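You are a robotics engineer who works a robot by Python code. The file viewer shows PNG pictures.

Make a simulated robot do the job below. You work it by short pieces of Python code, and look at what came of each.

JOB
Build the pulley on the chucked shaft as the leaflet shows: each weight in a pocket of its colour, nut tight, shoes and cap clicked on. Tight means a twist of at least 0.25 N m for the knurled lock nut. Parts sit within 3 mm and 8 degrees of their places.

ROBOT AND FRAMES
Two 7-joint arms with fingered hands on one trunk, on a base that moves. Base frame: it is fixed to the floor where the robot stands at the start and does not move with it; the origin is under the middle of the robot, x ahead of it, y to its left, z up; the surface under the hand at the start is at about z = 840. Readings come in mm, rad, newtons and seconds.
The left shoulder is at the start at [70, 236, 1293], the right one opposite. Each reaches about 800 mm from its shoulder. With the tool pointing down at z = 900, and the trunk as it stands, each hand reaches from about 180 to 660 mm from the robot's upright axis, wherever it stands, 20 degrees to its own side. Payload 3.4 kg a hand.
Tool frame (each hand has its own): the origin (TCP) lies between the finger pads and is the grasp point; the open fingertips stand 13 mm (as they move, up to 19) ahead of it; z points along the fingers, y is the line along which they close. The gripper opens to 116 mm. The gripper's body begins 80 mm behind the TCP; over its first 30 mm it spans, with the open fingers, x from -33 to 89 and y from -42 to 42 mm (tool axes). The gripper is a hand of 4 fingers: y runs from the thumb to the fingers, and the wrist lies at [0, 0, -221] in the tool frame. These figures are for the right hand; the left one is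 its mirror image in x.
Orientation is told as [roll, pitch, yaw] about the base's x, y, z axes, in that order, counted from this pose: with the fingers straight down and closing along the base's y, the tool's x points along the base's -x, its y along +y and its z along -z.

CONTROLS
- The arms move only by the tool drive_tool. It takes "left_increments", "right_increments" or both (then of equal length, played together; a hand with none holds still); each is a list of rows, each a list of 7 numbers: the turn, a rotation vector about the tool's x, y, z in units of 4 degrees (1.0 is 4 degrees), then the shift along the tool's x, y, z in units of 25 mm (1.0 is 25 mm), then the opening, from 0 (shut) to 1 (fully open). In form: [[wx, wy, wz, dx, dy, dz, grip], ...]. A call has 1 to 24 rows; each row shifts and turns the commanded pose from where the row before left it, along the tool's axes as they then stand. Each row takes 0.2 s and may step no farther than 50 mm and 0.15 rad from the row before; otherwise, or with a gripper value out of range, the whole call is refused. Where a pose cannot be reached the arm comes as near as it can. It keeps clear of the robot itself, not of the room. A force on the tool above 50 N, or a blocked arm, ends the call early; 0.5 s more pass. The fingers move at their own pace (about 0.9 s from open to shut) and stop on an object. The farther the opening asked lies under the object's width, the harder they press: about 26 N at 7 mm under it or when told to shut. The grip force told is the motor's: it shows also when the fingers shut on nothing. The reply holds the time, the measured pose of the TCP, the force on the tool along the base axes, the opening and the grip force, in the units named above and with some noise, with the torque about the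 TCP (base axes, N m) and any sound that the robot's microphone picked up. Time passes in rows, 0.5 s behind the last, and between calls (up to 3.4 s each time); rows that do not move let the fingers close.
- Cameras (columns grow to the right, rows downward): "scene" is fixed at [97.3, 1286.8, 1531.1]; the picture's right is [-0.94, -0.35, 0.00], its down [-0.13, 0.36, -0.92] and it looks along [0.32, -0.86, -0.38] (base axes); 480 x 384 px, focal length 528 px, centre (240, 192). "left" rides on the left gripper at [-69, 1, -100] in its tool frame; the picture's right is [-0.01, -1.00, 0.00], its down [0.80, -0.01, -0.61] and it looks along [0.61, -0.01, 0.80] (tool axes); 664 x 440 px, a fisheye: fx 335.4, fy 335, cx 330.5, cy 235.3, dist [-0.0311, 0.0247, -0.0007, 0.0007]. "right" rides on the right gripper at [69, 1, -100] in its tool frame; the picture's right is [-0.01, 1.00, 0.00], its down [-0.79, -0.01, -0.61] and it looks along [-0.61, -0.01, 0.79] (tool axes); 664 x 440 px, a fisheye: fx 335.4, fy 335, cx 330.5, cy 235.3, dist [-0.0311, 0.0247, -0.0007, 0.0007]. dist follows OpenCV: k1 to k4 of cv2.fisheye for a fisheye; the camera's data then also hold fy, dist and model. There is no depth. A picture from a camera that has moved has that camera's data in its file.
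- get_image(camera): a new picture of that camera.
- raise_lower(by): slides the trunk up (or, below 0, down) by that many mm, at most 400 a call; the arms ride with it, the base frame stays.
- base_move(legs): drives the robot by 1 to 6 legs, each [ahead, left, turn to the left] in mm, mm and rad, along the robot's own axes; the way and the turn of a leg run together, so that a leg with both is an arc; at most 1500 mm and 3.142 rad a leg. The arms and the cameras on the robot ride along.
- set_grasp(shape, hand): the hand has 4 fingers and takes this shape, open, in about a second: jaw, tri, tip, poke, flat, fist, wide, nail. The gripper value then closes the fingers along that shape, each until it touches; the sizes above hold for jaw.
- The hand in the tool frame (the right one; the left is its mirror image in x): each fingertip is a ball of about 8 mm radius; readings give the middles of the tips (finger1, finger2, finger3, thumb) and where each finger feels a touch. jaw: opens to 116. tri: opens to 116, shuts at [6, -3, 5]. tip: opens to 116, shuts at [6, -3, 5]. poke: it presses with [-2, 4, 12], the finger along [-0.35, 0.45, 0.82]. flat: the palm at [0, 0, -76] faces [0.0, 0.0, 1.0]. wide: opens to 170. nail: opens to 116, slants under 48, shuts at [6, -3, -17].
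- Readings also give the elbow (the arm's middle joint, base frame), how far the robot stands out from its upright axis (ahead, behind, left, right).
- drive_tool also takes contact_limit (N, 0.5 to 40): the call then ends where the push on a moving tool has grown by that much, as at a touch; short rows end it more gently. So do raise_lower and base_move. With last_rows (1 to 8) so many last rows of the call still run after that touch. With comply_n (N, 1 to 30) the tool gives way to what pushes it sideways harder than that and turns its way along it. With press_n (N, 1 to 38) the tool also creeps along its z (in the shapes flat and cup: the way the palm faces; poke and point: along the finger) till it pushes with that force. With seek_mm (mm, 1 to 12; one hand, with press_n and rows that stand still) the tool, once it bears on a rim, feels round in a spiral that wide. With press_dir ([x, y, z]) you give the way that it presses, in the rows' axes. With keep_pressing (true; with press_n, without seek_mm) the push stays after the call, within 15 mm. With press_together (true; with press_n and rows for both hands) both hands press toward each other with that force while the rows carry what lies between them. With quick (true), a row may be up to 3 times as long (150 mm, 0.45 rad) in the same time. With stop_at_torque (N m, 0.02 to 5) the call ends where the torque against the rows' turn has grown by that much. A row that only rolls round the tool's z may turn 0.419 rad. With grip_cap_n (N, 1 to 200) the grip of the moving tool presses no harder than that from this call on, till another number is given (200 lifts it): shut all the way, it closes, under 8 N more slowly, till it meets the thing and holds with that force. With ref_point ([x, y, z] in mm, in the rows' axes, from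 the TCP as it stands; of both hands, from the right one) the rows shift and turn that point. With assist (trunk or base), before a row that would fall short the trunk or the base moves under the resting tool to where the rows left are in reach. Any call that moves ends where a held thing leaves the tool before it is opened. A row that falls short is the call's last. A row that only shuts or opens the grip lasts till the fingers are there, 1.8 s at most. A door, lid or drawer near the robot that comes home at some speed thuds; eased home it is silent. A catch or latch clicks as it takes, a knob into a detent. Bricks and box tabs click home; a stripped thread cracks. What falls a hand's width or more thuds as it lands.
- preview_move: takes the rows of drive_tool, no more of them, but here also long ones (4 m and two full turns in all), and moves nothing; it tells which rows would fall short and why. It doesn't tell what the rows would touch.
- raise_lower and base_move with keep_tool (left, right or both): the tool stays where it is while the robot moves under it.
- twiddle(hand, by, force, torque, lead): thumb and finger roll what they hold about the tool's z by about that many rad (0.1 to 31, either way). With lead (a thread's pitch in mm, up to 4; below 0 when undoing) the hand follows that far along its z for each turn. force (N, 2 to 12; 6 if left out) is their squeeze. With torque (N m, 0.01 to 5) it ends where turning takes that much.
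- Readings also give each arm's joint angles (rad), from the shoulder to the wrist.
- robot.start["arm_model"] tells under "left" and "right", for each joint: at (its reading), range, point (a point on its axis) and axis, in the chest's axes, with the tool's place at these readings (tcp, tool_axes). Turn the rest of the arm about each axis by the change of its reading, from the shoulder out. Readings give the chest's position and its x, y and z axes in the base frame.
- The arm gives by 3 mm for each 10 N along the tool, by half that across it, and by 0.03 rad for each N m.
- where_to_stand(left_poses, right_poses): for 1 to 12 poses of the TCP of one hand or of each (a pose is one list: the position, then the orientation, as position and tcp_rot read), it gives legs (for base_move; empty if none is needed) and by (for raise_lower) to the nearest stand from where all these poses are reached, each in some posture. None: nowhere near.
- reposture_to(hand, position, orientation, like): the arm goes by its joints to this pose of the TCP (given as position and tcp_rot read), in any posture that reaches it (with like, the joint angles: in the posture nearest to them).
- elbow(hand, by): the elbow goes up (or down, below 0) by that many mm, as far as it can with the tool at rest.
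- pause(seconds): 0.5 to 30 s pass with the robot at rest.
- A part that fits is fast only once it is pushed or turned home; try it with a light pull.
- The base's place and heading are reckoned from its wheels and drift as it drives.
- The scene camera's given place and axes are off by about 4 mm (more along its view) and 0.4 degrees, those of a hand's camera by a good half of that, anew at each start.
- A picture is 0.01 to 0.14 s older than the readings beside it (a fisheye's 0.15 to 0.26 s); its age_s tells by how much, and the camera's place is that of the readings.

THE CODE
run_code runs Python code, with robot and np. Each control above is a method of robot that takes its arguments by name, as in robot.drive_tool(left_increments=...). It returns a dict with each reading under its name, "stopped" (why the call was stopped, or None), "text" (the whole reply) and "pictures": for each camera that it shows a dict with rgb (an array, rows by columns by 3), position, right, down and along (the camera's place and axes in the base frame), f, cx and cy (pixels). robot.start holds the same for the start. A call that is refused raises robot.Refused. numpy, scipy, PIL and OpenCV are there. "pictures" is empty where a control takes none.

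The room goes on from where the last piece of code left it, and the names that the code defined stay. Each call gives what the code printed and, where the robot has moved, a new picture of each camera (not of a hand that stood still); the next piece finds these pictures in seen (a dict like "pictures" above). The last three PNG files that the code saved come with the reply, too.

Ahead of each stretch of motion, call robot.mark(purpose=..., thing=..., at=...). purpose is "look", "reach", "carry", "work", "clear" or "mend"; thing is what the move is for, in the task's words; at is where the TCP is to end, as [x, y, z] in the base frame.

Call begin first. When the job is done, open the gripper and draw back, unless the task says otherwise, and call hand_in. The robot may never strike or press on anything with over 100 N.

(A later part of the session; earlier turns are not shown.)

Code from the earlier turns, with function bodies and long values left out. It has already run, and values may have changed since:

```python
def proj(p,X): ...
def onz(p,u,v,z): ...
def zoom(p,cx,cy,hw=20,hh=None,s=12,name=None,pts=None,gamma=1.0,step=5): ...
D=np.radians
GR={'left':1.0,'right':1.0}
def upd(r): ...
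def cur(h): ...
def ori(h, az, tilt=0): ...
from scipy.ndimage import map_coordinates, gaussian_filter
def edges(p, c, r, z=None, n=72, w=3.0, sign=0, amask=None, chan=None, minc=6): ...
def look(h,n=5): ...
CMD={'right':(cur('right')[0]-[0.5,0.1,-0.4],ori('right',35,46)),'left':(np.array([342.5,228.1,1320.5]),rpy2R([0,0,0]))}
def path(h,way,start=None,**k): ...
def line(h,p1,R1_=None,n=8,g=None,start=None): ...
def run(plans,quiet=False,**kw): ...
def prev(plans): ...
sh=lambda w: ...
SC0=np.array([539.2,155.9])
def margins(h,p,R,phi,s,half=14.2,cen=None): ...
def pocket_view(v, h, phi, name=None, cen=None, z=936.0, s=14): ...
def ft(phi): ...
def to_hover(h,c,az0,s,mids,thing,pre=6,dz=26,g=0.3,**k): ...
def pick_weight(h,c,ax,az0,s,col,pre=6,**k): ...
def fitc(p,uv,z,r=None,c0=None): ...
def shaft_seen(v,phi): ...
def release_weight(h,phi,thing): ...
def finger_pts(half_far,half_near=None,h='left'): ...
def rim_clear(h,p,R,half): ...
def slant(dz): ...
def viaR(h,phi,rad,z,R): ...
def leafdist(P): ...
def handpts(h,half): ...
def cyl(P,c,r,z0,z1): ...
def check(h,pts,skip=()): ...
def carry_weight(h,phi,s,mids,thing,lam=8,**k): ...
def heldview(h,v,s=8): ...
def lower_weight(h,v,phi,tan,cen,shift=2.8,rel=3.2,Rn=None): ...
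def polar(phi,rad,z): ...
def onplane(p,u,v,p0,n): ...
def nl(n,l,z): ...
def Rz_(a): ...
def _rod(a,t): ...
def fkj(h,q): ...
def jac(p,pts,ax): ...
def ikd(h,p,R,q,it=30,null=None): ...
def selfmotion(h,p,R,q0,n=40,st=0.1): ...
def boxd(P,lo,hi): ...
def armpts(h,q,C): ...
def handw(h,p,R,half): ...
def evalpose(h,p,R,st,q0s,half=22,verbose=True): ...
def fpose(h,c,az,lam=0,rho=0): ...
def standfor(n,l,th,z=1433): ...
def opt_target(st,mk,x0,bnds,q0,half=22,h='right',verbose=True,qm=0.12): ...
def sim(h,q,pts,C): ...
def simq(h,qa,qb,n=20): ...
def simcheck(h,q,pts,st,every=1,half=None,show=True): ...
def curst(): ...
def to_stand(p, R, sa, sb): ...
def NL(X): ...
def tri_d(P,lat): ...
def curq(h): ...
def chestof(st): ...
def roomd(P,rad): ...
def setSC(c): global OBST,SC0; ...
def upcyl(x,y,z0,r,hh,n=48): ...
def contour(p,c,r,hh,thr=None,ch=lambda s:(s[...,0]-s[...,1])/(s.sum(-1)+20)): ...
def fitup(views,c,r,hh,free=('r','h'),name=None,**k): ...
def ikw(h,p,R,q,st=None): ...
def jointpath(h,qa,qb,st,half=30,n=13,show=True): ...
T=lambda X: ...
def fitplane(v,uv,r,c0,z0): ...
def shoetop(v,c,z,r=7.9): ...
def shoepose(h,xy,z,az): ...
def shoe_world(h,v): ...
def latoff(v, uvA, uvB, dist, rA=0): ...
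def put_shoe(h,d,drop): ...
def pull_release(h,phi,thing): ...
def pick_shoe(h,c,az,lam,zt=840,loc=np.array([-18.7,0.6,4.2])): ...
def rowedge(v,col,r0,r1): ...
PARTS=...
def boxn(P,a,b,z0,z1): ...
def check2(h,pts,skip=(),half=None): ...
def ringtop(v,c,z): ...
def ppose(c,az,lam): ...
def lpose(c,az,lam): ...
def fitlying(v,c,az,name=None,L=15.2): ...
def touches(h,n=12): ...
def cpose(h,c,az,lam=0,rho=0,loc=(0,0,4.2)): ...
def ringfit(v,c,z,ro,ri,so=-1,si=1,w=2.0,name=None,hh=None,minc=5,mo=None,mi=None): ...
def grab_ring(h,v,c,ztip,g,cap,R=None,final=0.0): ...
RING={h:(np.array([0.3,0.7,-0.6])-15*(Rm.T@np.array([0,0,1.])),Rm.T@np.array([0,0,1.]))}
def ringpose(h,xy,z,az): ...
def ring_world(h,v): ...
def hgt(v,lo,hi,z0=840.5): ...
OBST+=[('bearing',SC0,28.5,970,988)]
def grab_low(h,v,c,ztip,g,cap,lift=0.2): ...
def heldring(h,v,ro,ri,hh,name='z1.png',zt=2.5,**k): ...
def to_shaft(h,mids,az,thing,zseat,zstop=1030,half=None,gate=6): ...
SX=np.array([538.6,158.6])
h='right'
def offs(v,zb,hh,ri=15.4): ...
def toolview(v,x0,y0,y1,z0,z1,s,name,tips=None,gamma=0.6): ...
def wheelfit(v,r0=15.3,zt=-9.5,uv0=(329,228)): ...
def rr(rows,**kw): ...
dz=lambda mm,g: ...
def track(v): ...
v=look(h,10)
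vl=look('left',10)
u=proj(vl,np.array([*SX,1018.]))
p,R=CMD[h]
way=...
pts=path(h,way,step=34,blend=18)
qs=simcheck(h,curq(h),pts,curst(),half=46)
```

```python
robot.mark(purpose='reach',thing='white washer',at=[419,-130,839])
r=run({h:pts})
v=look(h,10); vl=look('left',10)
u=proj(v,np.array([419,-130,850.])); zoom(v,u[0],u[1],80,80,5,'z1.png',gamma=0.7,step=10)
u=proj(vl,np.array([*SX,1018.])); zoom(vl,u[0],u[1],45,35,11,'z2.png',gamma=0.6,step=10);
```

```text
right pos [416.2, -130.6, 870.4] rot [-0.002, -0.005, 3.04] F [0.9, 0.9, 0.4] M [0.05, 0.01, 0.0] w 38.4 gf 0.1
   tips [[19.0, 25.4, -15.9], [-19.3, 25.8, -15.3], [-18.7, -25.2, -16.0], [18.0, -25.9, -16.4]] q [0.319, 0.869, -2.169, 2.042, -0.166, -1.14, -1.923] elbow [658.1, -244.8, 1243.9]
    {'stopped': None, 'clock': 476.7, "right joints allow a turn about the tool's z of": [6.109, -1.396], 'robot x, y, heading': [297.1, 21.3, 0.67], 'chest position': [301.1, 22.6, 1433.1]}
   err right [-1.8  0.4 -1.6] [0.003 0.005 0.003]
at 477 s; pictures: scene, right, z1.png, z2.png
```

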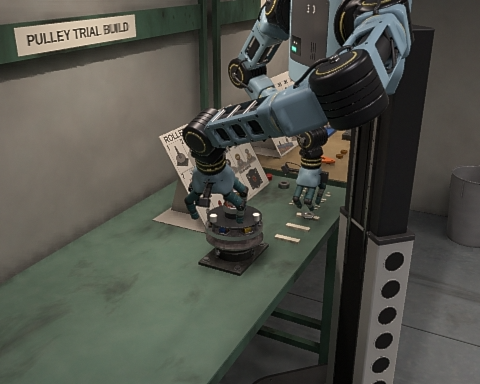

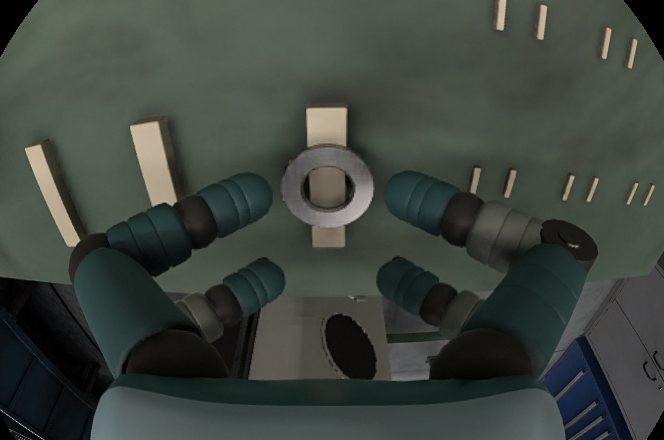

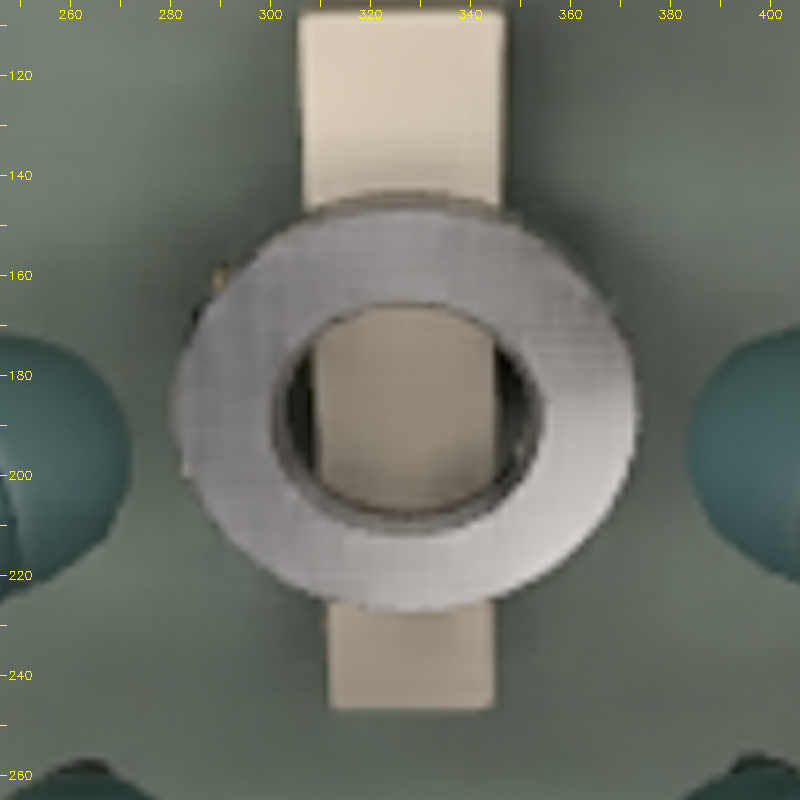

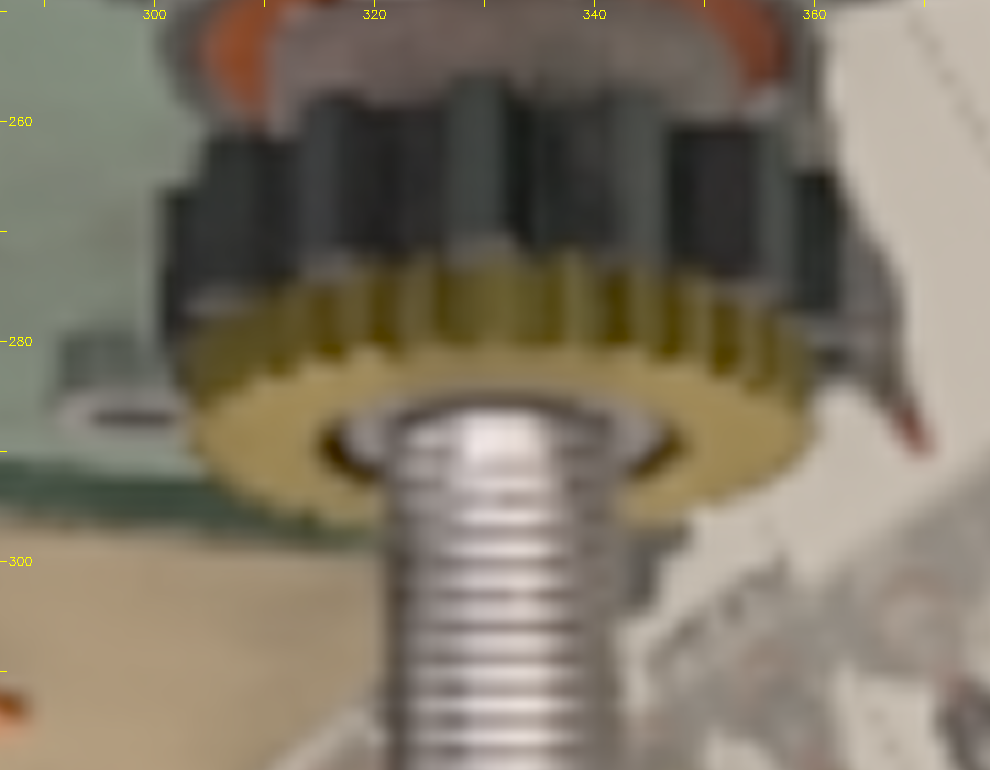

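```python
for z in (845,847,849):
    P=np.array([onz(v,*q,z)[:2] for q in [(305.8,107.2),(346.7,107.2),(344.6,246.8),(312,246.8)]]); print(z,np.linalg.norm(P[0]-P[3]).round(1),np.linalg.norm(P[0]-P[1]).round(1),P.mean(0).round(1))
fw=np.degrees(np.arctan2(-v['tcp'][1][1,0],-v['tcp'][1][0,0]))
for z in (848,850,852):
    c0=onz(v,327.3,188,z)
    uv=edges(v,c0,20,w=2,sign=0,minc=3,amask=lambda a:np.cos(D(a-fw))>-0.3); f=fitc(v,uv,z,None,c0[:2])
    uv=edges(v,f[0][:2].tolist()+[z],11.3,w=1.2,sign=1,minc=3); f2=fitc(v,uv,z,None,c0[:2]); print(z,f,f2)
z=850
print('near rim: top',onz(v,327,146.8,z).round(1),'bottom',[onz(v,327,143,zz).round(1) for zz in (848,847,846)])
print('far bore: top',onz(v,327,212.2,z).round(1),'bottom',[onz(v,327,207.2,zz).round(1) for zz in (848,847,846)])
```

```text
845 70.0 15.8 [ 416.5 -130.2]
847 68.9 15.6 [ 417.6 -130.4]
849 67.8 15.4 [ 418.7 -130.5]
848 (array([ 415.69, -130.07,   19.77]), np.float64(0.11), 43) (array([ 415.69, -130.09,   11.73]), np.float64(0.11), 72)
850 (array([ 416.84, -130.23,   19.45]), np.float64(0.13), 43) (array([ 416.84, -130.24,   11.55]), np.float64(0.11), 72)
852 (array([ 417.99, -130.37,   19.15]), np.float64(0.11), 43) (array([ 417.99, -130.38,   11.37]), np.float64(0.11), 70)
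near rim: top [ 436.3 -132.4  850. ] bottom [array([ 437.2, -132.5,  848. ]), array([ 436.8, -132.4,  847. ]), array([ 436.4, -132.4,  846. ])]
far bore: top [ 405.5 -128.9  850. ] bottom [array([ 406.8, -129. ,  848. ]), array([ 406.2, -128.9,  847. ]), array([ 405.5, -128.8,  846. ])]
at 477 s; pictures: none, as the robot has not moved
```

```python
p,R=CMD[h]; pm,Rm=v['tcp']
d=np.array([415.85,-129.7,838.9])-pm; print(d)
pts=[(*x[:2],0.29) for x in line(h,p+d+[0,0,6],n=3)]; pts+=[(*x[:2],0.29) for x in line(h,p+d,n=2,start=pts[-1][:2])]
r=run({h:pts},contact_limit=2.5)
v=look(h,10)
def washfit(v,zt=-10,uv0=(329,230),R0=19.6):
    p,Rm=v['tcp']; z=p[2]-zt; c0=onz(v,*uv0,z)
    for it in range(2):
        uv=edges(v,c0,11.6,w=1.3 if it else 2,sign=1,minc=3); f=fitc(v,uv,z,None,c0[:2]); c0=np.array([*f[0][:2],z])
    pc=v['position']; X=pc+(c0-pc)*11.64/f[0][2]; print(f,'world',X.round(2),'tool',(Rm.T@(X-p)).round(2))
    st=[]
    return X
washfit(v); zoom(v,330,230,100,100,4,'z1.png',gamma=0.7,step=10);
```

```text
[ -0.35   0.9  -31.5 ]
right pos [417.3, -129.3, 839.6] rot [-0.002, -0.005, 3.038] F [0.1, 0.3, -0.3] M [0.01, -0.01, 0.02] w 33.7 gf 0.0
   tips [[18.2, 25.3, -16.7], [-20.1, 25.3, -17.2], [-19.1, -24.0, -17.1], [18.4, -25.5, -16.6]] q [0.298, 0.805, -2.149, 1.906, -0.152, -1.066, -1.904] elbow [647.9, -234.2, 1229.4]
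    {'stopped': None, 'clock': 478.5, "right joints allow a turn about the tool's z of": [6.283, -1.396], 'robot x, y, heading': [297.1, 21.3, 0.67], 'chest position': [300.9, 22.6, 1433.1]}
   err right [-0.4  0.8 -0.9] [0.003 0.005 0.001]
(array([ 418.77, -129.77,   11.44]), np.float64(0.08), 68) world [ 417.56 -129.63  847.99] tool [ 0.25  0.28 -8.39]
at 479 s; pictures: scene, right, z1.png
```

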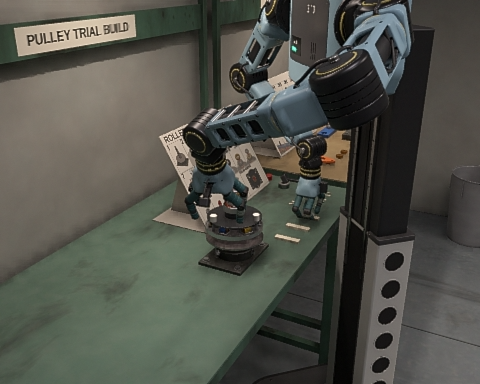

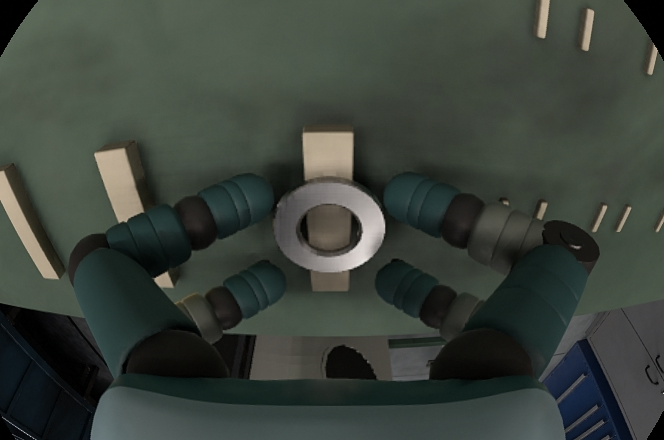

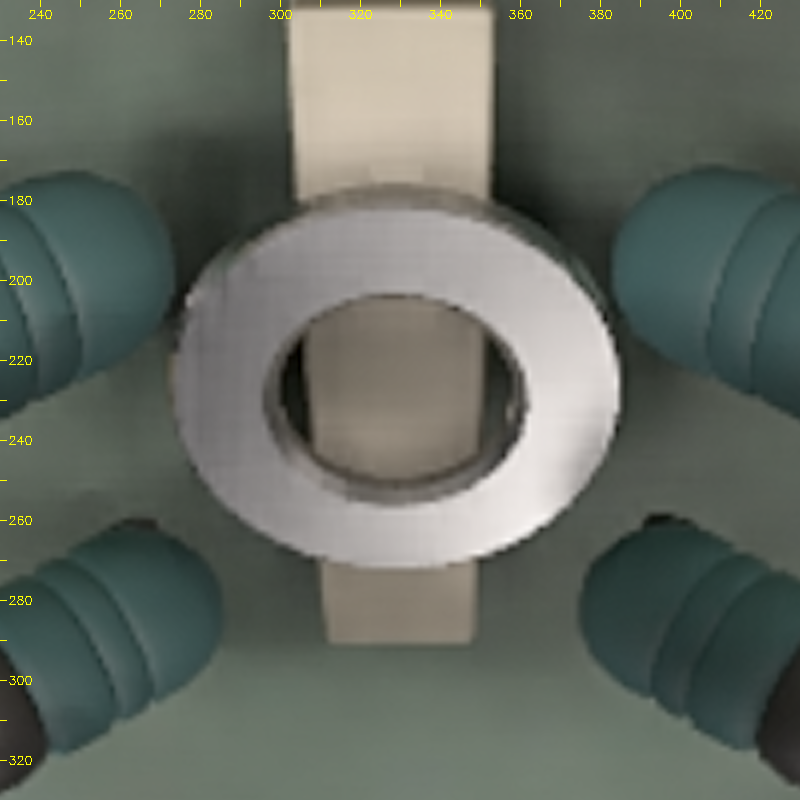

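```python
for z in (844,845,846):
    P=np.array([onz(v,*q,z)[:2] for q in [(302.3,131.6),(353.2,131.8),(347.8,290.7),(312,290.6)]]); print(z,np.linalg.norm(P[0]-P[3]).round(1),np.linalg.norm(P[0]-P[1]).round(1),P.mean(0).round(1))
for z in (848,849,850):
    c0=onz(v,329,230,z)
    uv=edges(v,c0,19.6,w=2,sign=-1,minc=3,amask=lambda a:np.cos(D(a-fw))>-0.3); f=fitc(v,uv,z,None,c0[:2]); print(z,f)
print(v['tcp'][0])
```

```text
844 70.2 15.6 [ 417.9 -129.7]
845 69.5 15.4 [ 418.6 -129.8]
846 68.7 15.3 [ 419.3 -129.9]
848 (array([ 417.54, -129.69,   19.64]), np.float64(0.08), 43)
849 (array([ 418.28, -129.77,   19.42]), np.float64(0.08), 43)
850 (array([ 419.05, -129.86,   19.22]), np.float64(0.08), 43)
[ 417.3 -129.3  839.6]
at 479 s; pictures: none, as the robot has not moved
```

```python
p,R=CMD[h]
r=rr([dz(1.9,0.29),dz(0,0.29)],grip_cap_n=4)
r=rr([dz(0,0.05),dz(0,0.05)])
v=look(h,6); washfit(v)
t=np.array(r[h+'_fingertips']); 
CMD[h]=(p+[0,0,-1.9],R)
zoom(v,330,230,100,100,4,'z1.png',gamma=0.7,step=10)
if r.get(h+'_touch') and all(x is not None for x in r[h+'_touch']):
    robot.mark(purpose='carry',thing='white washer',at=[*SX,1016])
    r=rr([dz(-1.5,0.05),dz(-2,0.05),dz(-3,0.05),dz(0,0.05),dz(0,0.05)]); CMD[h]=(p+[0,0,4.6],R)
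    v=look(h,8); washfit(v); zoom(v,330,230,100,100,4,'z2.png',gamma=0.7,step=10)
```

```text
479.1 None [416.3, -130.4, 837.5] F [0.4, -0.8, 0.1] None gf 0.0 w 33.7 
    tips [[18.2, 25.3, -16.7], [-20.1, 25.3, -17.2], [-19.1, -24.0, -17.1], [18.4, -25.5, -16.6]] 
    touch None None
480.1 None [416.2, -130.5, 837.5] F [0.0, 0.2, 0.5] [0.46, -0.27, 0.78] gf 2.8 w 21.7 
    tips [[19.1, 18.1, -18.0], [-18.6, 18.1, -18.7], [-18.9, -16.6, -18.7], [19.0, -18.4, -17.9]] 
    touch [[14.4, 13.3, -15.1], [-14.0, 13.1, -14.6], [-14.8, -13.1, -15.2], [14.0, -13.5, -15.1]] None
(array([ 419.12, -131.86,   11.82]), np.float64(0.34), 39) world [ 420.15 -131.97  848.9 ] tool [  4.02   1.03 -11.43]
481.2 None [417.6, -129.8, 843.0] F [0.2, 0.0, -0.3] [0.01, 0.08, -0.35] gf 2.9 w 17.8 
    tips [[19.4, 15.6, -18.2], [-19.2, 16.3, -19.2], [-18.9, -15.9, -18.0], [18.4, -15.3, -18.4]] 
    touch [[14.0, 12.6, -11.3], [-13.7, 12.7, -10.6], [-14.8, -13.3, -9.8], [13.5, -13.7, -8.0]] None
(array([ 417.65, -130.4 ,   11.58]), np.float64(0.11), 61) world [ 417.28 -130.36  852.52] tool [-0.3   0.57 -9.52]
at 481 s; pictures: scene, right, z1.png, z2.png
```

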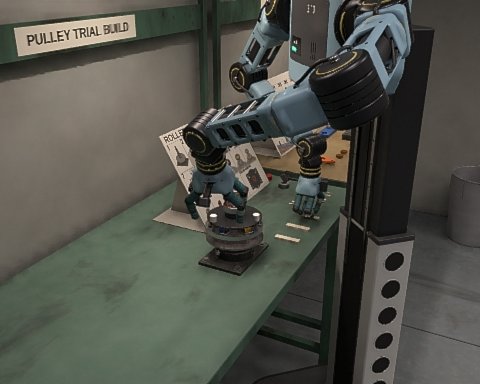

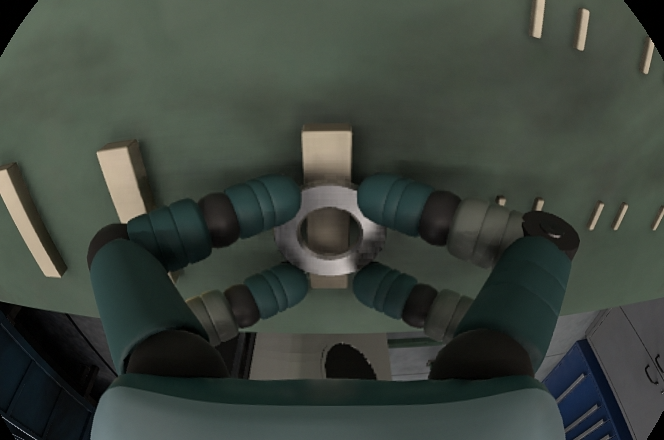

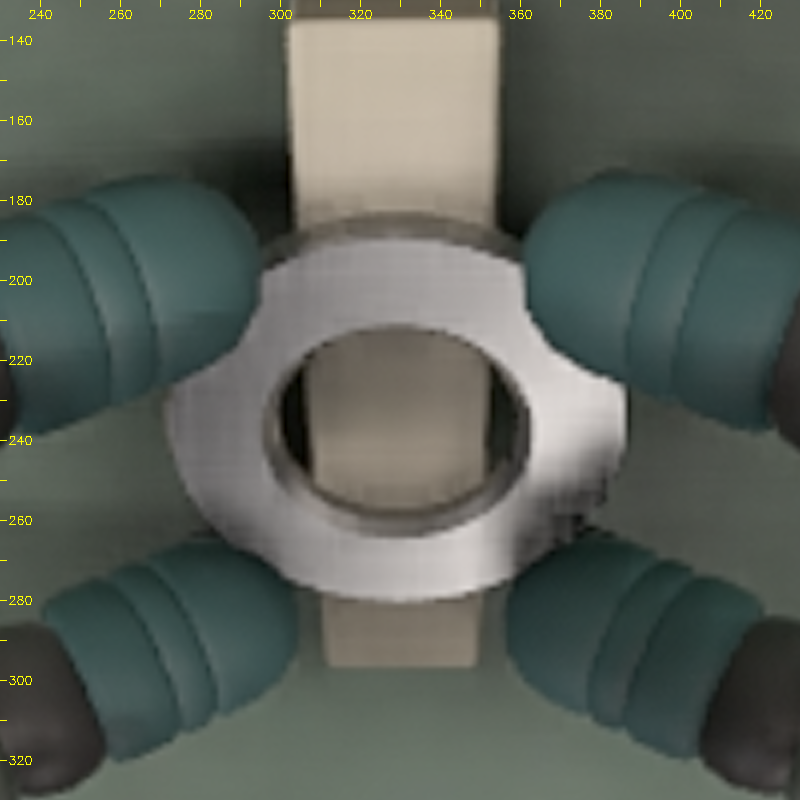

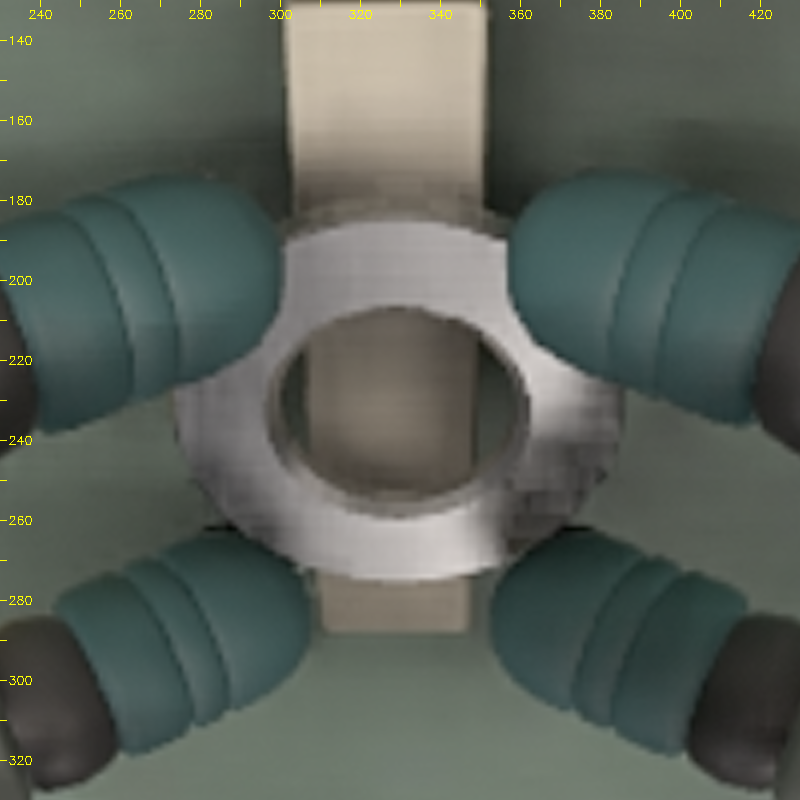

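```python
def track2(v):
    im=v.get('f32',v['rgb']).astype(float); c=im[150:310,325:335].mean(1).sum(1); g=np.gradient(gaussian_filter(c,0.8))
    def pk(a,b,sg):
        i=a-150+int(np.argmax(sg*g[a-150:b-150])); y0,y1,y2=sg*g[i-1:i+2]; return float(round(150+i+0.5*(y0-y2)/(y0-2*y1+y2),2))
    return pk(198,216,-1),pk(266,284,-1)
print(track2(v))
r=upd(robot.pause(seconds=1.5)); print(r['clock'],r[h+'_mean force'],r[h+'_fingertips'],r.get(h+'_touch'),r[h+'_grasp_force'])
v=look(h,10); print(track2(v)); washfit(v); toolview(v,-14,-40,40,-30,15,12,'z1.png')
```

```text
(206.29, 275.06)
482.7 [0.1, -0.06, -0.29] [[19.4, 15.6, -18.2], [-19.2, 16.3, -19.2], [-18.9, -15.9, -18.0], [18.4, -15.3, -18.4]] [[14.1, 13.3, -10.2], [-15.1, 12.3, -10.0], [-13.4, -12.7, -9.7], [13.7, -14.3, -8.6]] 2.8
(206.21, 274.97)
(array([ 418.92, -130.66,   11.19]), np.float64(0.4), 40) world [ 416.15 -130.34  849.59] tool [-1.05  0.33 -6.29]
at 483 s; pictures: scene, z1.png
```

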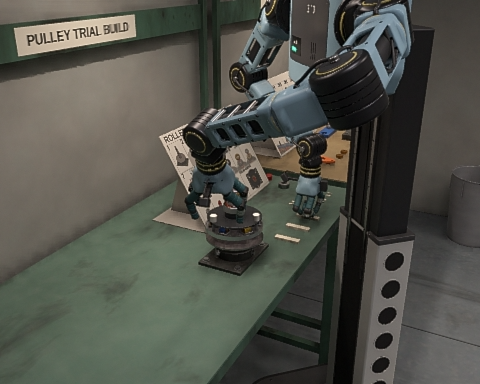

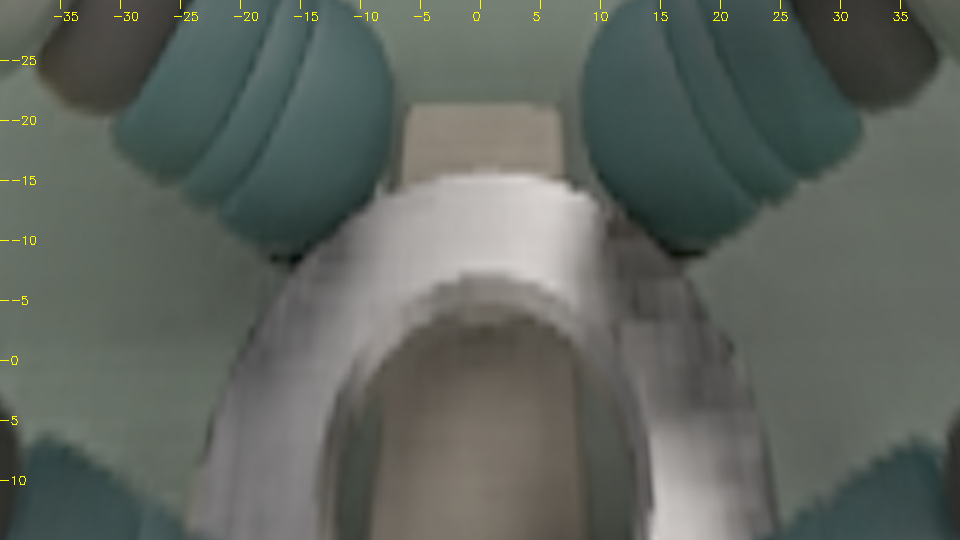

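```python
PARTS.pop('washer',None)
p,R=CMD[h]; g=GR[h]; pm,Rm=cur(h); print(pm-p)
RING[h]=(np.array([0.25,0.3,-6.3]),Rm.T@np.array([0,0,1.]))
tgt=np.array([538.3,158.0,1071.])-R@RING[h][0]
way=[(p+[6,6,35],R,g),(np.array([490,-35,925.]),R,g),(np.array([540,25,980.]),R,g),(np.array([566,70,1040.]),R,g),(np.array([562,105,1072.]),R,g),(tgt+[4,-12,5],R,g),(tgt+[0,0,-4],R,g)]
pts=path(h,way,step=20,blend=14); check2(h,pts,half=24); qs=simcheck(h,curq(h),pts,curst(),half=24)
for p_,R_,_ in pts:
    b=p_+R_@RING[h][0]; rr_=np.hypot(*(b[:2]-SC0)); assert b[2]>1065 or rr_>50+(48 if b[2]<985 else 0),(b,rr_)
print(len(pts)); r0=prev({h:pts[:24]}); assert 'every row' in r0['text']
r=run({h:pts})
v=look(h,10); vl=look('left',10); print(track2(v)); print(ring_world(h,v))
zoom(v,330,215,75,75,6,'z1.png',gamma=0.6,step=10); u=proj(vl,np.array([*SX,1058.])); zoom(vl,u[0],u[1],45,35,11,'z2.png',gamma=0.6,step=10);
```

```text
[-0.45  0.   -1.8 ]
near 24 {'shaft': (-0.6, 21), 'table': (2.7, 0)}
24 {'Hshaft': (-1, 21), 'lim': (12, 16), 'err': (-1, 0)} q end [ 0.99  0.51 -1.62  2.17  0.97 -1.59 -2.26] el [ 733.  -76. 1294.]
24
every row is in reach
right fingertips at the last pose, as now bent (base frame): [[554.0, 141.0, 1078.0], [516.0, 145.0, 1079.0], [520.0, 176.0, 1078.0], [558.0, 172.0, 1078.0]]
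right pos [537.8, 159.9, 1060.5] rot [-0.005, 0.001, 3.037] F [-0.1, 0.5, -0.2] M [0.01, -0.01, 0.01] w 17.1 gf 3.3
   tips [[19.4, 15.6, -18.2], [-19.4, 15.9, -18.9], [-18.9, -15.9, -18.0], [18.4, -15.3, -18.4]] q [0.983, 0.511, -1.621, 2.185, 0.951, -1.592, -2.26] elbow [730.9, -78.4, 1289.7]
    {'stopped': None, 'clock': 488.0, 'right_touch': [[14.3, 13.2, -8.8], [-13.8, 12.7, -9.6], [-14.5, -12.6, -8.9], [13.8, -12.9, -9.9]], "right joints allow a turn about the tool's z of": [5.76, -0.873], 'robot x, y, heading': [297.1, 21.3, 0.67], 'chest position': [300.6, 23.3, 1432.9]}
   err right [-0.3  1.6 -0.2] [ 0.005 -0.002  0.   ]
(213.41, 273.49)
(array([ 538.00776079,  159.54487252, 1066.79866811]), array([-0.00628037, -0.00235716,  0.9999775 ]))
at 488 s; pictures: scene, right, z1.png, z2.png
```

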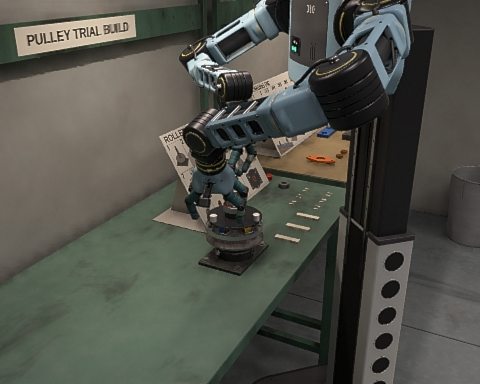

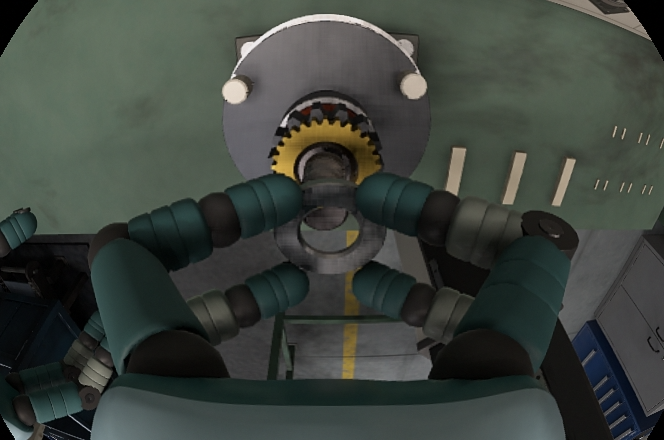

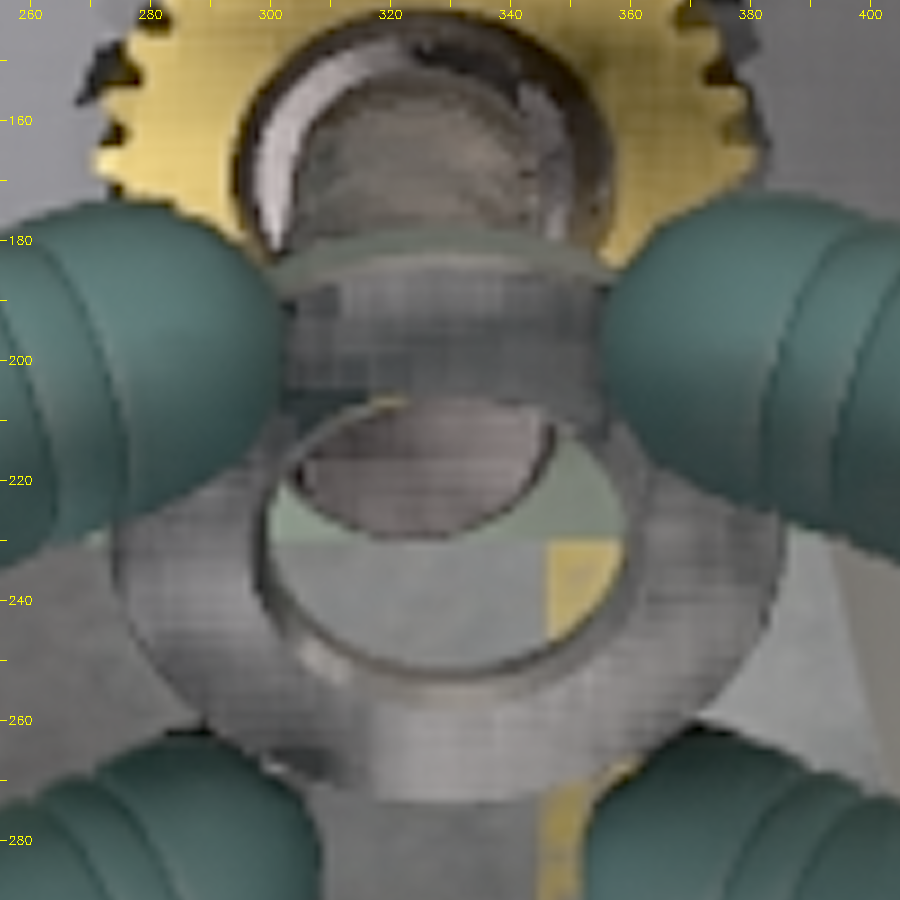

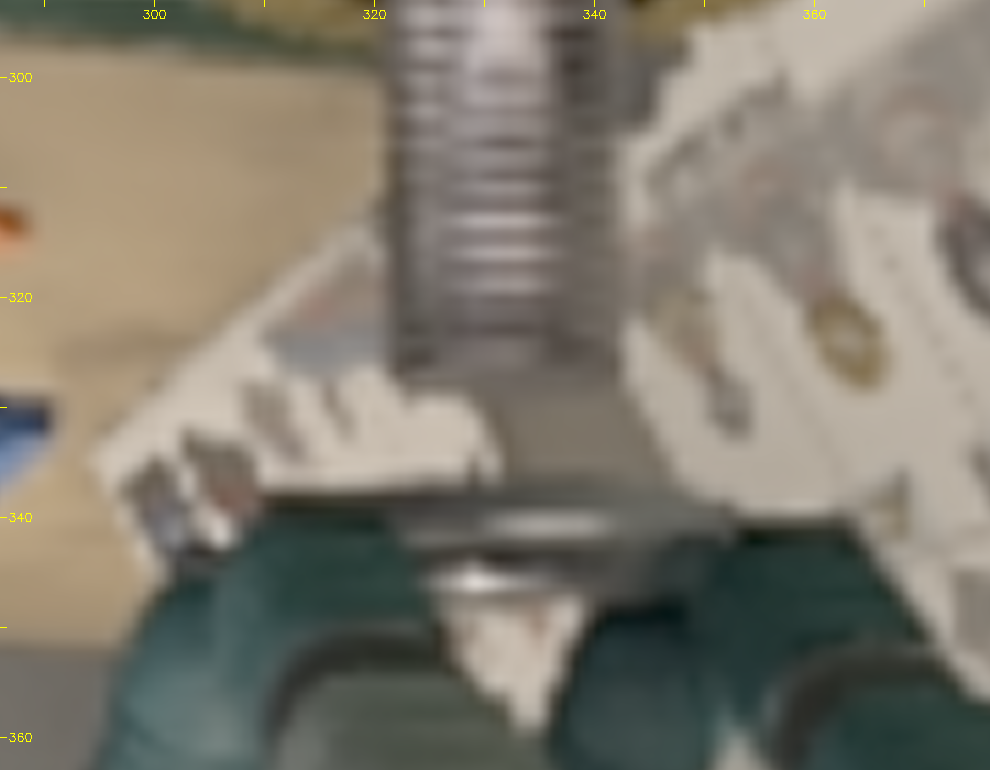

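```python
arc=np.array([(303,217.5),(307,223),(313,227.5),(319,229.6),(325,230.2),(331,229.3),(337,226.8),(342.5,222),(346,216.5),(347.3,212)])
for z in (1056.4,1058): print(z,fitc(v,arc,z))
b,u=ring_world(h,v); print(b)
out=np.array([(273.2,233),(276,246),(284,258),(296,267),(312,272.3),(330,273.6),(347,271.7),(362,265.5),(375,255.5),(383,243),(386,231),(330,184.3),(315,185.5),(345,185.5)])
for z in (b[2]+3,b[2]+4): print(z,fitc(v,out,z))
uv2=edges(v,(*SC0,957),67.7,w=4,minc=4); print('plate',fitc(v,uv2,957,None,np.array(SC0)))
uv=edges(v,(538.5,160.5,1021.5),15.3,w=2,chan=(1,0,-1),sign=1,minc=4); print('gold bore',fitc(v,uv,1020,None,np.array(SC0)),fitc(v,uv,1021.5,None,np.array(SC0)))
```

```text
1056.4 (array([538.22, 161.32,   8.64]), np.float64(0.05), 10)
1058 (array([539.26, 161.17,   8.51]), np.float64(0.05), 10)
[ 538.00776079  159.54487252 1066.79866811]
1069.798668107162 (array([537.7 , 159.56,  19.77]), np.float64(0.18), 14)
1070.798668107162 (array([538.45, 159.47,  19.56]), np.float64(0.18), 14)
plate (array([539.37, 161.72,  68.44]), np.float64(0.32), 57)
gold bore (array([537.53, 161.39,  15.39]), np.float64(0.08), 48) (array([538.27, 161.28,  15.23]), np.float64(0.08), 48)
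at 488 s; pictures: none, as the robot has not moved
```

```python
p,R=CMD[h]
pts=[(p+[0.3,1.8,-2.5],R,g),(p+[0.3,1.8,-5],R,g),(p+[0.3,1.8,-8],R,g),(p+[0.3,1.8,-12],R,g)]; pts+=line(h,p+[0.3,1.5,-48],n=8,start=pts[-1][:2])
r=run({h:pts},contact_limit=3)
v=look(h,10); vl=look('left',10); print(ring_world(h,v))
zoom(v,330,235,85,85,5,'z1.png',gamma=0.6,step=10); u=proj(vl,np.array([*SX,1028.])); zoom(vl,u[0],u[1],45,40,11,'z2.png',gamma=0.6,step=10);
```

```text
right pos [537.3, 161.3, 1048.0] rot [-0.007, -0.001, 3.037] F [-0.3, -0.4, -0.2] M [0.0, -0.01, 0.0] w 17.3 gf 3.0
   tips [[19.4, 15.6, -18.2], [-19.2, 15.6, -18.4], [-18.9, -15.9, -18.0], [18.4, -15.3, -18.4]] q [0.969, 0.504, -1.641, 2.154, 0.925, -1.564, -2.271] elbow [732.1, -80.2, 1287.7]
    {'stopped': "stopped in row 6 (right hand): the force on the tool changed by as much as was asked; the commanded pose now lies on the row's line, as far along as the tool got", 'clock': 489.7, 'right_touch': [[14.6, 13.3, -11.6], [-14.0, 13.6, -9.8], [-13.9, -13.2, -8.7], [14.7, -13.3, -10.0]], "right joints allow a turn about the tool's z of": [5.934, -0.873], 'robot x, y, heading': [297.1, 21.3, 0.67], 'chest position': [300.7, 23.4, 1432.8]}
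   err right [-1.1  1.2 -0. ] [0.007 0.    0.   ]
(array([ 537.51897305,  160.93103012, 1054.29749252]), array([-0.00450014, -0.00455498,  0.9999795 ]))
at 490 s; pictures: scene, right, z1.png, z2.png
```

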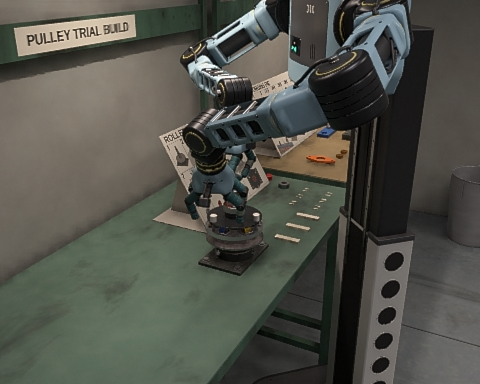

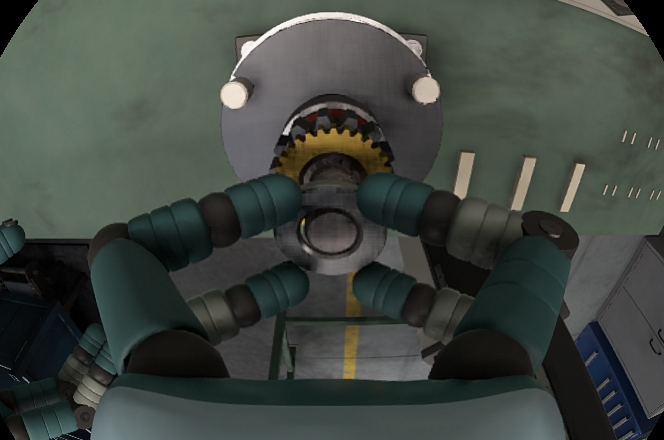

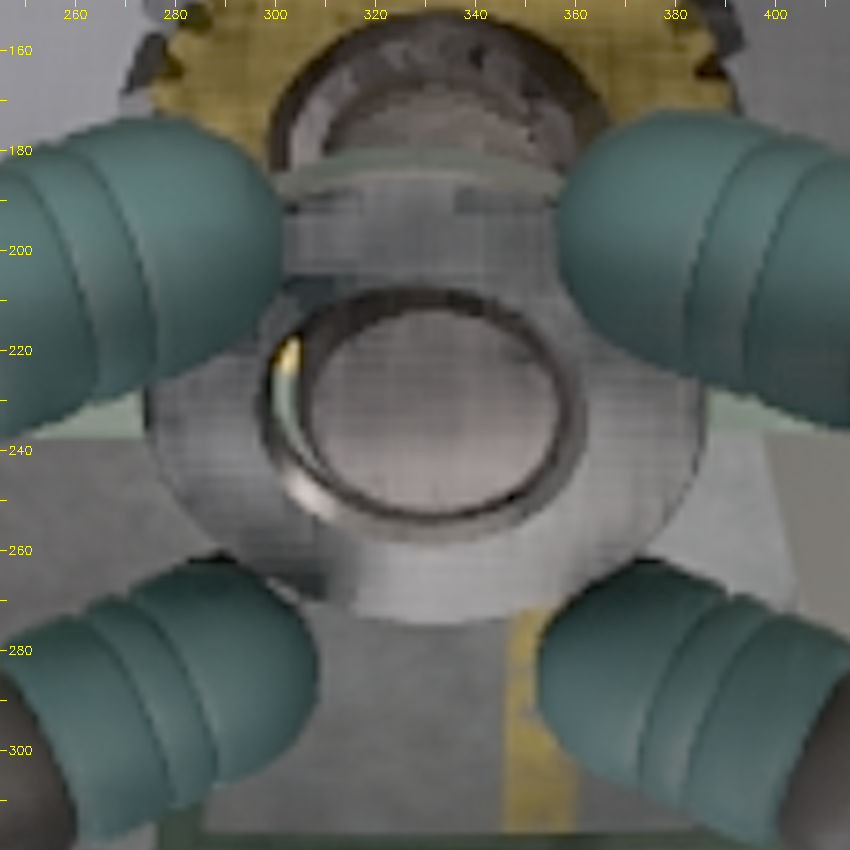

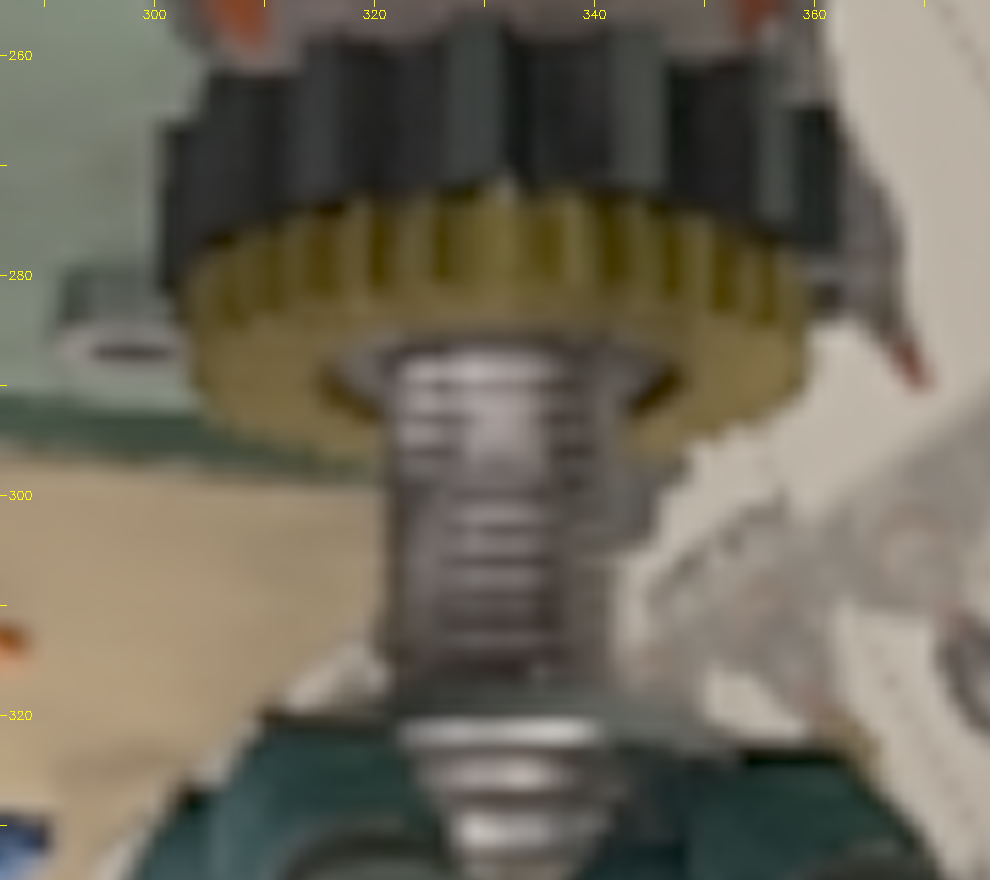

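```python
p,R=CMD[h]
pts=[(p+[0,-0.9,0.3],R,g),(p+[0,-0.9,-1.5],R,g),(p+[0,-0.9,-4],R,g),(p+[0,-0.9,-7],R,g)]; pts+=line(h,p+[0.1,-1.1,-36],n=8,start=pts[-1][:2])
r=run({h:pts},contact_limit=3.5)
v=look(h,10); vl=look('left',10); print(ring_world(h,v))
zoom(v,330,235,85,85,5,'z1.png',gamma=0.6,step=10); u=proj(vl,np.array([*SX,1028.])); zoom(vl,u[0],u[1],45,40,11,'z2.png',gamma=0.6,step=10);
```

```text
right pos [537.8, 158.3, 1014.6] rot [-0.007, 0.001, 3.037] F [0.2, -1.0, 1.2] M [-0.01, -0.01, -0.01] w 17.5 gf 3.6
   tips [[19.4, 15.6, -18.2], [-19.2, 15.6, -18.4], [-18.9, -15.9, -18.0], [18.4, -15.3, -18.4]] q [0.927, 0.501, -1.693, 2.084, 0.857, -1.492, -2.293] elbow [725.8, -79.4, 1278.0]
    {'stopped': "stopped in row 12 (right hand): the force on the tool changed by as much as was asked; the commanded pose now lies on the row's line, as far along as the tool got", 'clock': 493.1, 'right_touch': [[15.0, 12.2, -12.2], [-13.7, 12.9, -9.6], [-13.6, -13.4, -9.4], [14.7, -12.7, -10.0]], "right joints allow a turn about the tool's z of": [5.76, -1.222], 'robot x, y, heading': [297.1, 21.3, 0.67], 'chest position': [300.5, 23.3, 1432.8]}
   err right [-0.7 -0.7  0. ] [ 0.007 -0.002  0.   ]
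(array([ 538.0064464 ,  157.93234511, 1020.89799252]), array([-0.00648916, -0.00434619,  0.9999695 ]))
at 493 s; pictures: scene, right, z1.png, z2.png
```

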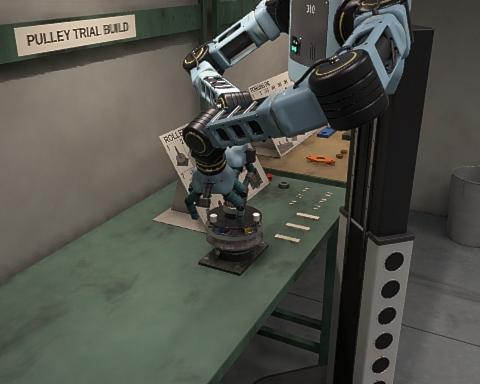

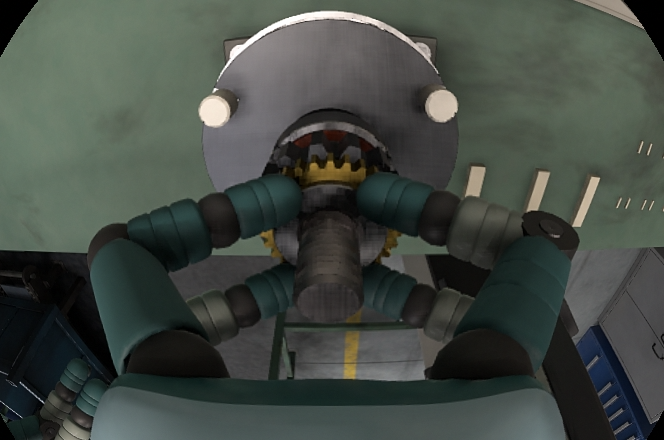

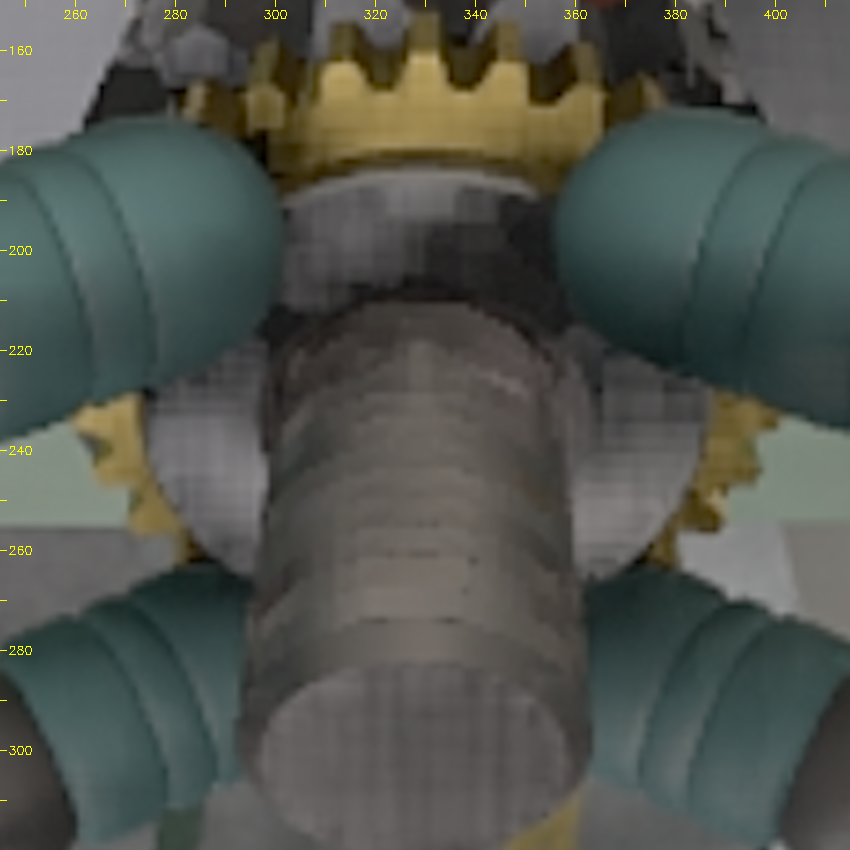

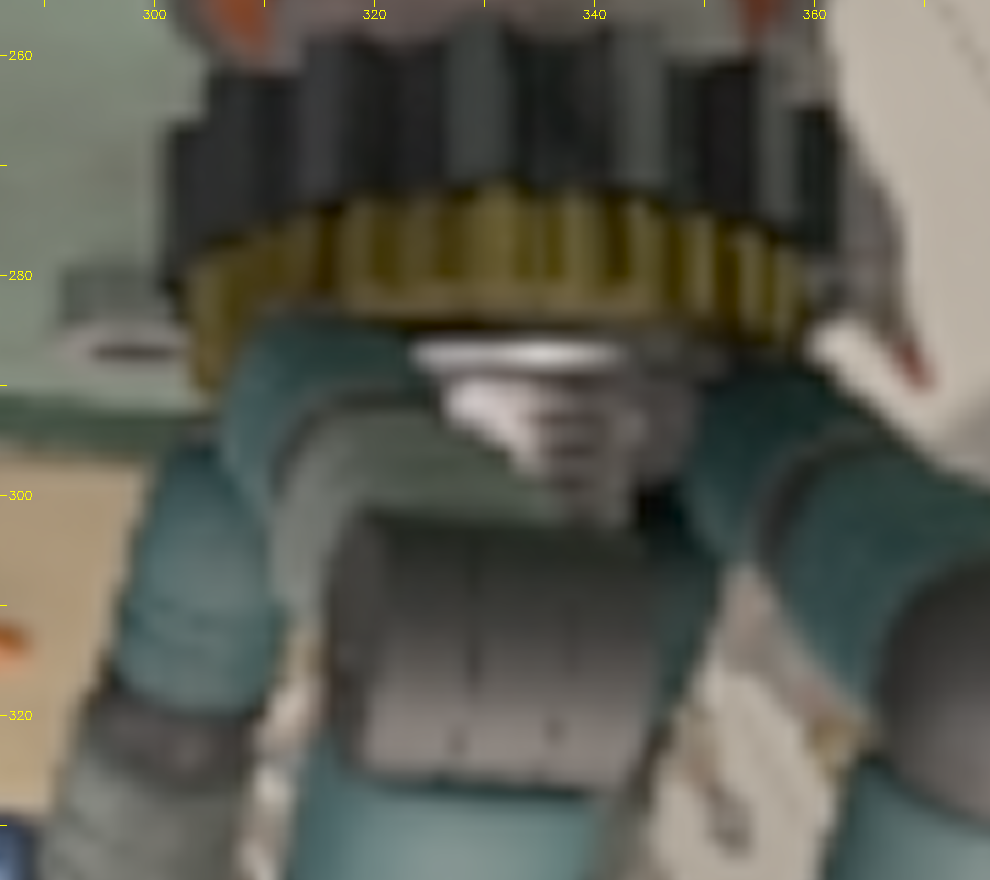

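```python
OBST.append(('washer',np.array(SC0),20,1021,1025))
p,R=CMD[h]; st=(p+[0,0,20],R)
for az in (174,150,120):
    way=[(p+[2,0,60],R,0.6),(np.array([562,90,1070.]),R,0.55),(np.array([568,35,1010.]),ori(h,174+(az-174)*0.2),0.5),(np.array([552,-70,945.]),ori(h,174+(az-174)*0.5),0.45),(np.array([545,-230,912.]),ori(h,az),0.42),(np.array([552,-339,895.]),ori(h,az),0.42)]
    g0=GR[h]; GR[h]=1.0
    pts=path(h,way,step=38,blend=18,start=st); GR[h]=g0
    print(az); check2(h,pts); qs=simcheck(h,curq(h),pts,curst())
    check2(h,[(np.array([553,-338,854.]),ori(h,az),0.4)],skip=('nut','table'))
```

```text
174
near 18 {'shaft': (0.5, 2)}
18 {'Hleaf': (37, 17), 'Hshaft': (1, 2), 'lim': (10, 4), 'err': (-1, 15)} q end [ 0.37  1.55 -2.24  1.88 -0.76 -0.44 -1.64] el [ 665. -339. 1400.]
near 1 {'leaflet': (18.5, 0)}
150
near 18 {'shaft': (0.5, 2)}
18 {'Hleaf': (38, 16), 'Hshaft': (1, 2), 'lim': (10, 4), 'err': (-1, 15)} q end [ 0.3   1.55 -2.17  1.88 -0.76 -0.44 -1.23] el [ 665. -339. 1400.]
near 1 {'leaflet': (21.3, 0)}
120
near 18 {'shaft': (0.5, 2)}
18 {'Hleaf': (32, 17), 'Hshaft': (1, 2), 'lim': (10, 4), 'err': (0, 17)} q end [ 0.23  1.55 -2.1   1.88 -0.76 -0.44 -0.71] el [ 664. -340. 1400.]
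near 1 {'leaflet': (14.8, 0)}
at 493 s; pictures: none, as the robot has not moved
```

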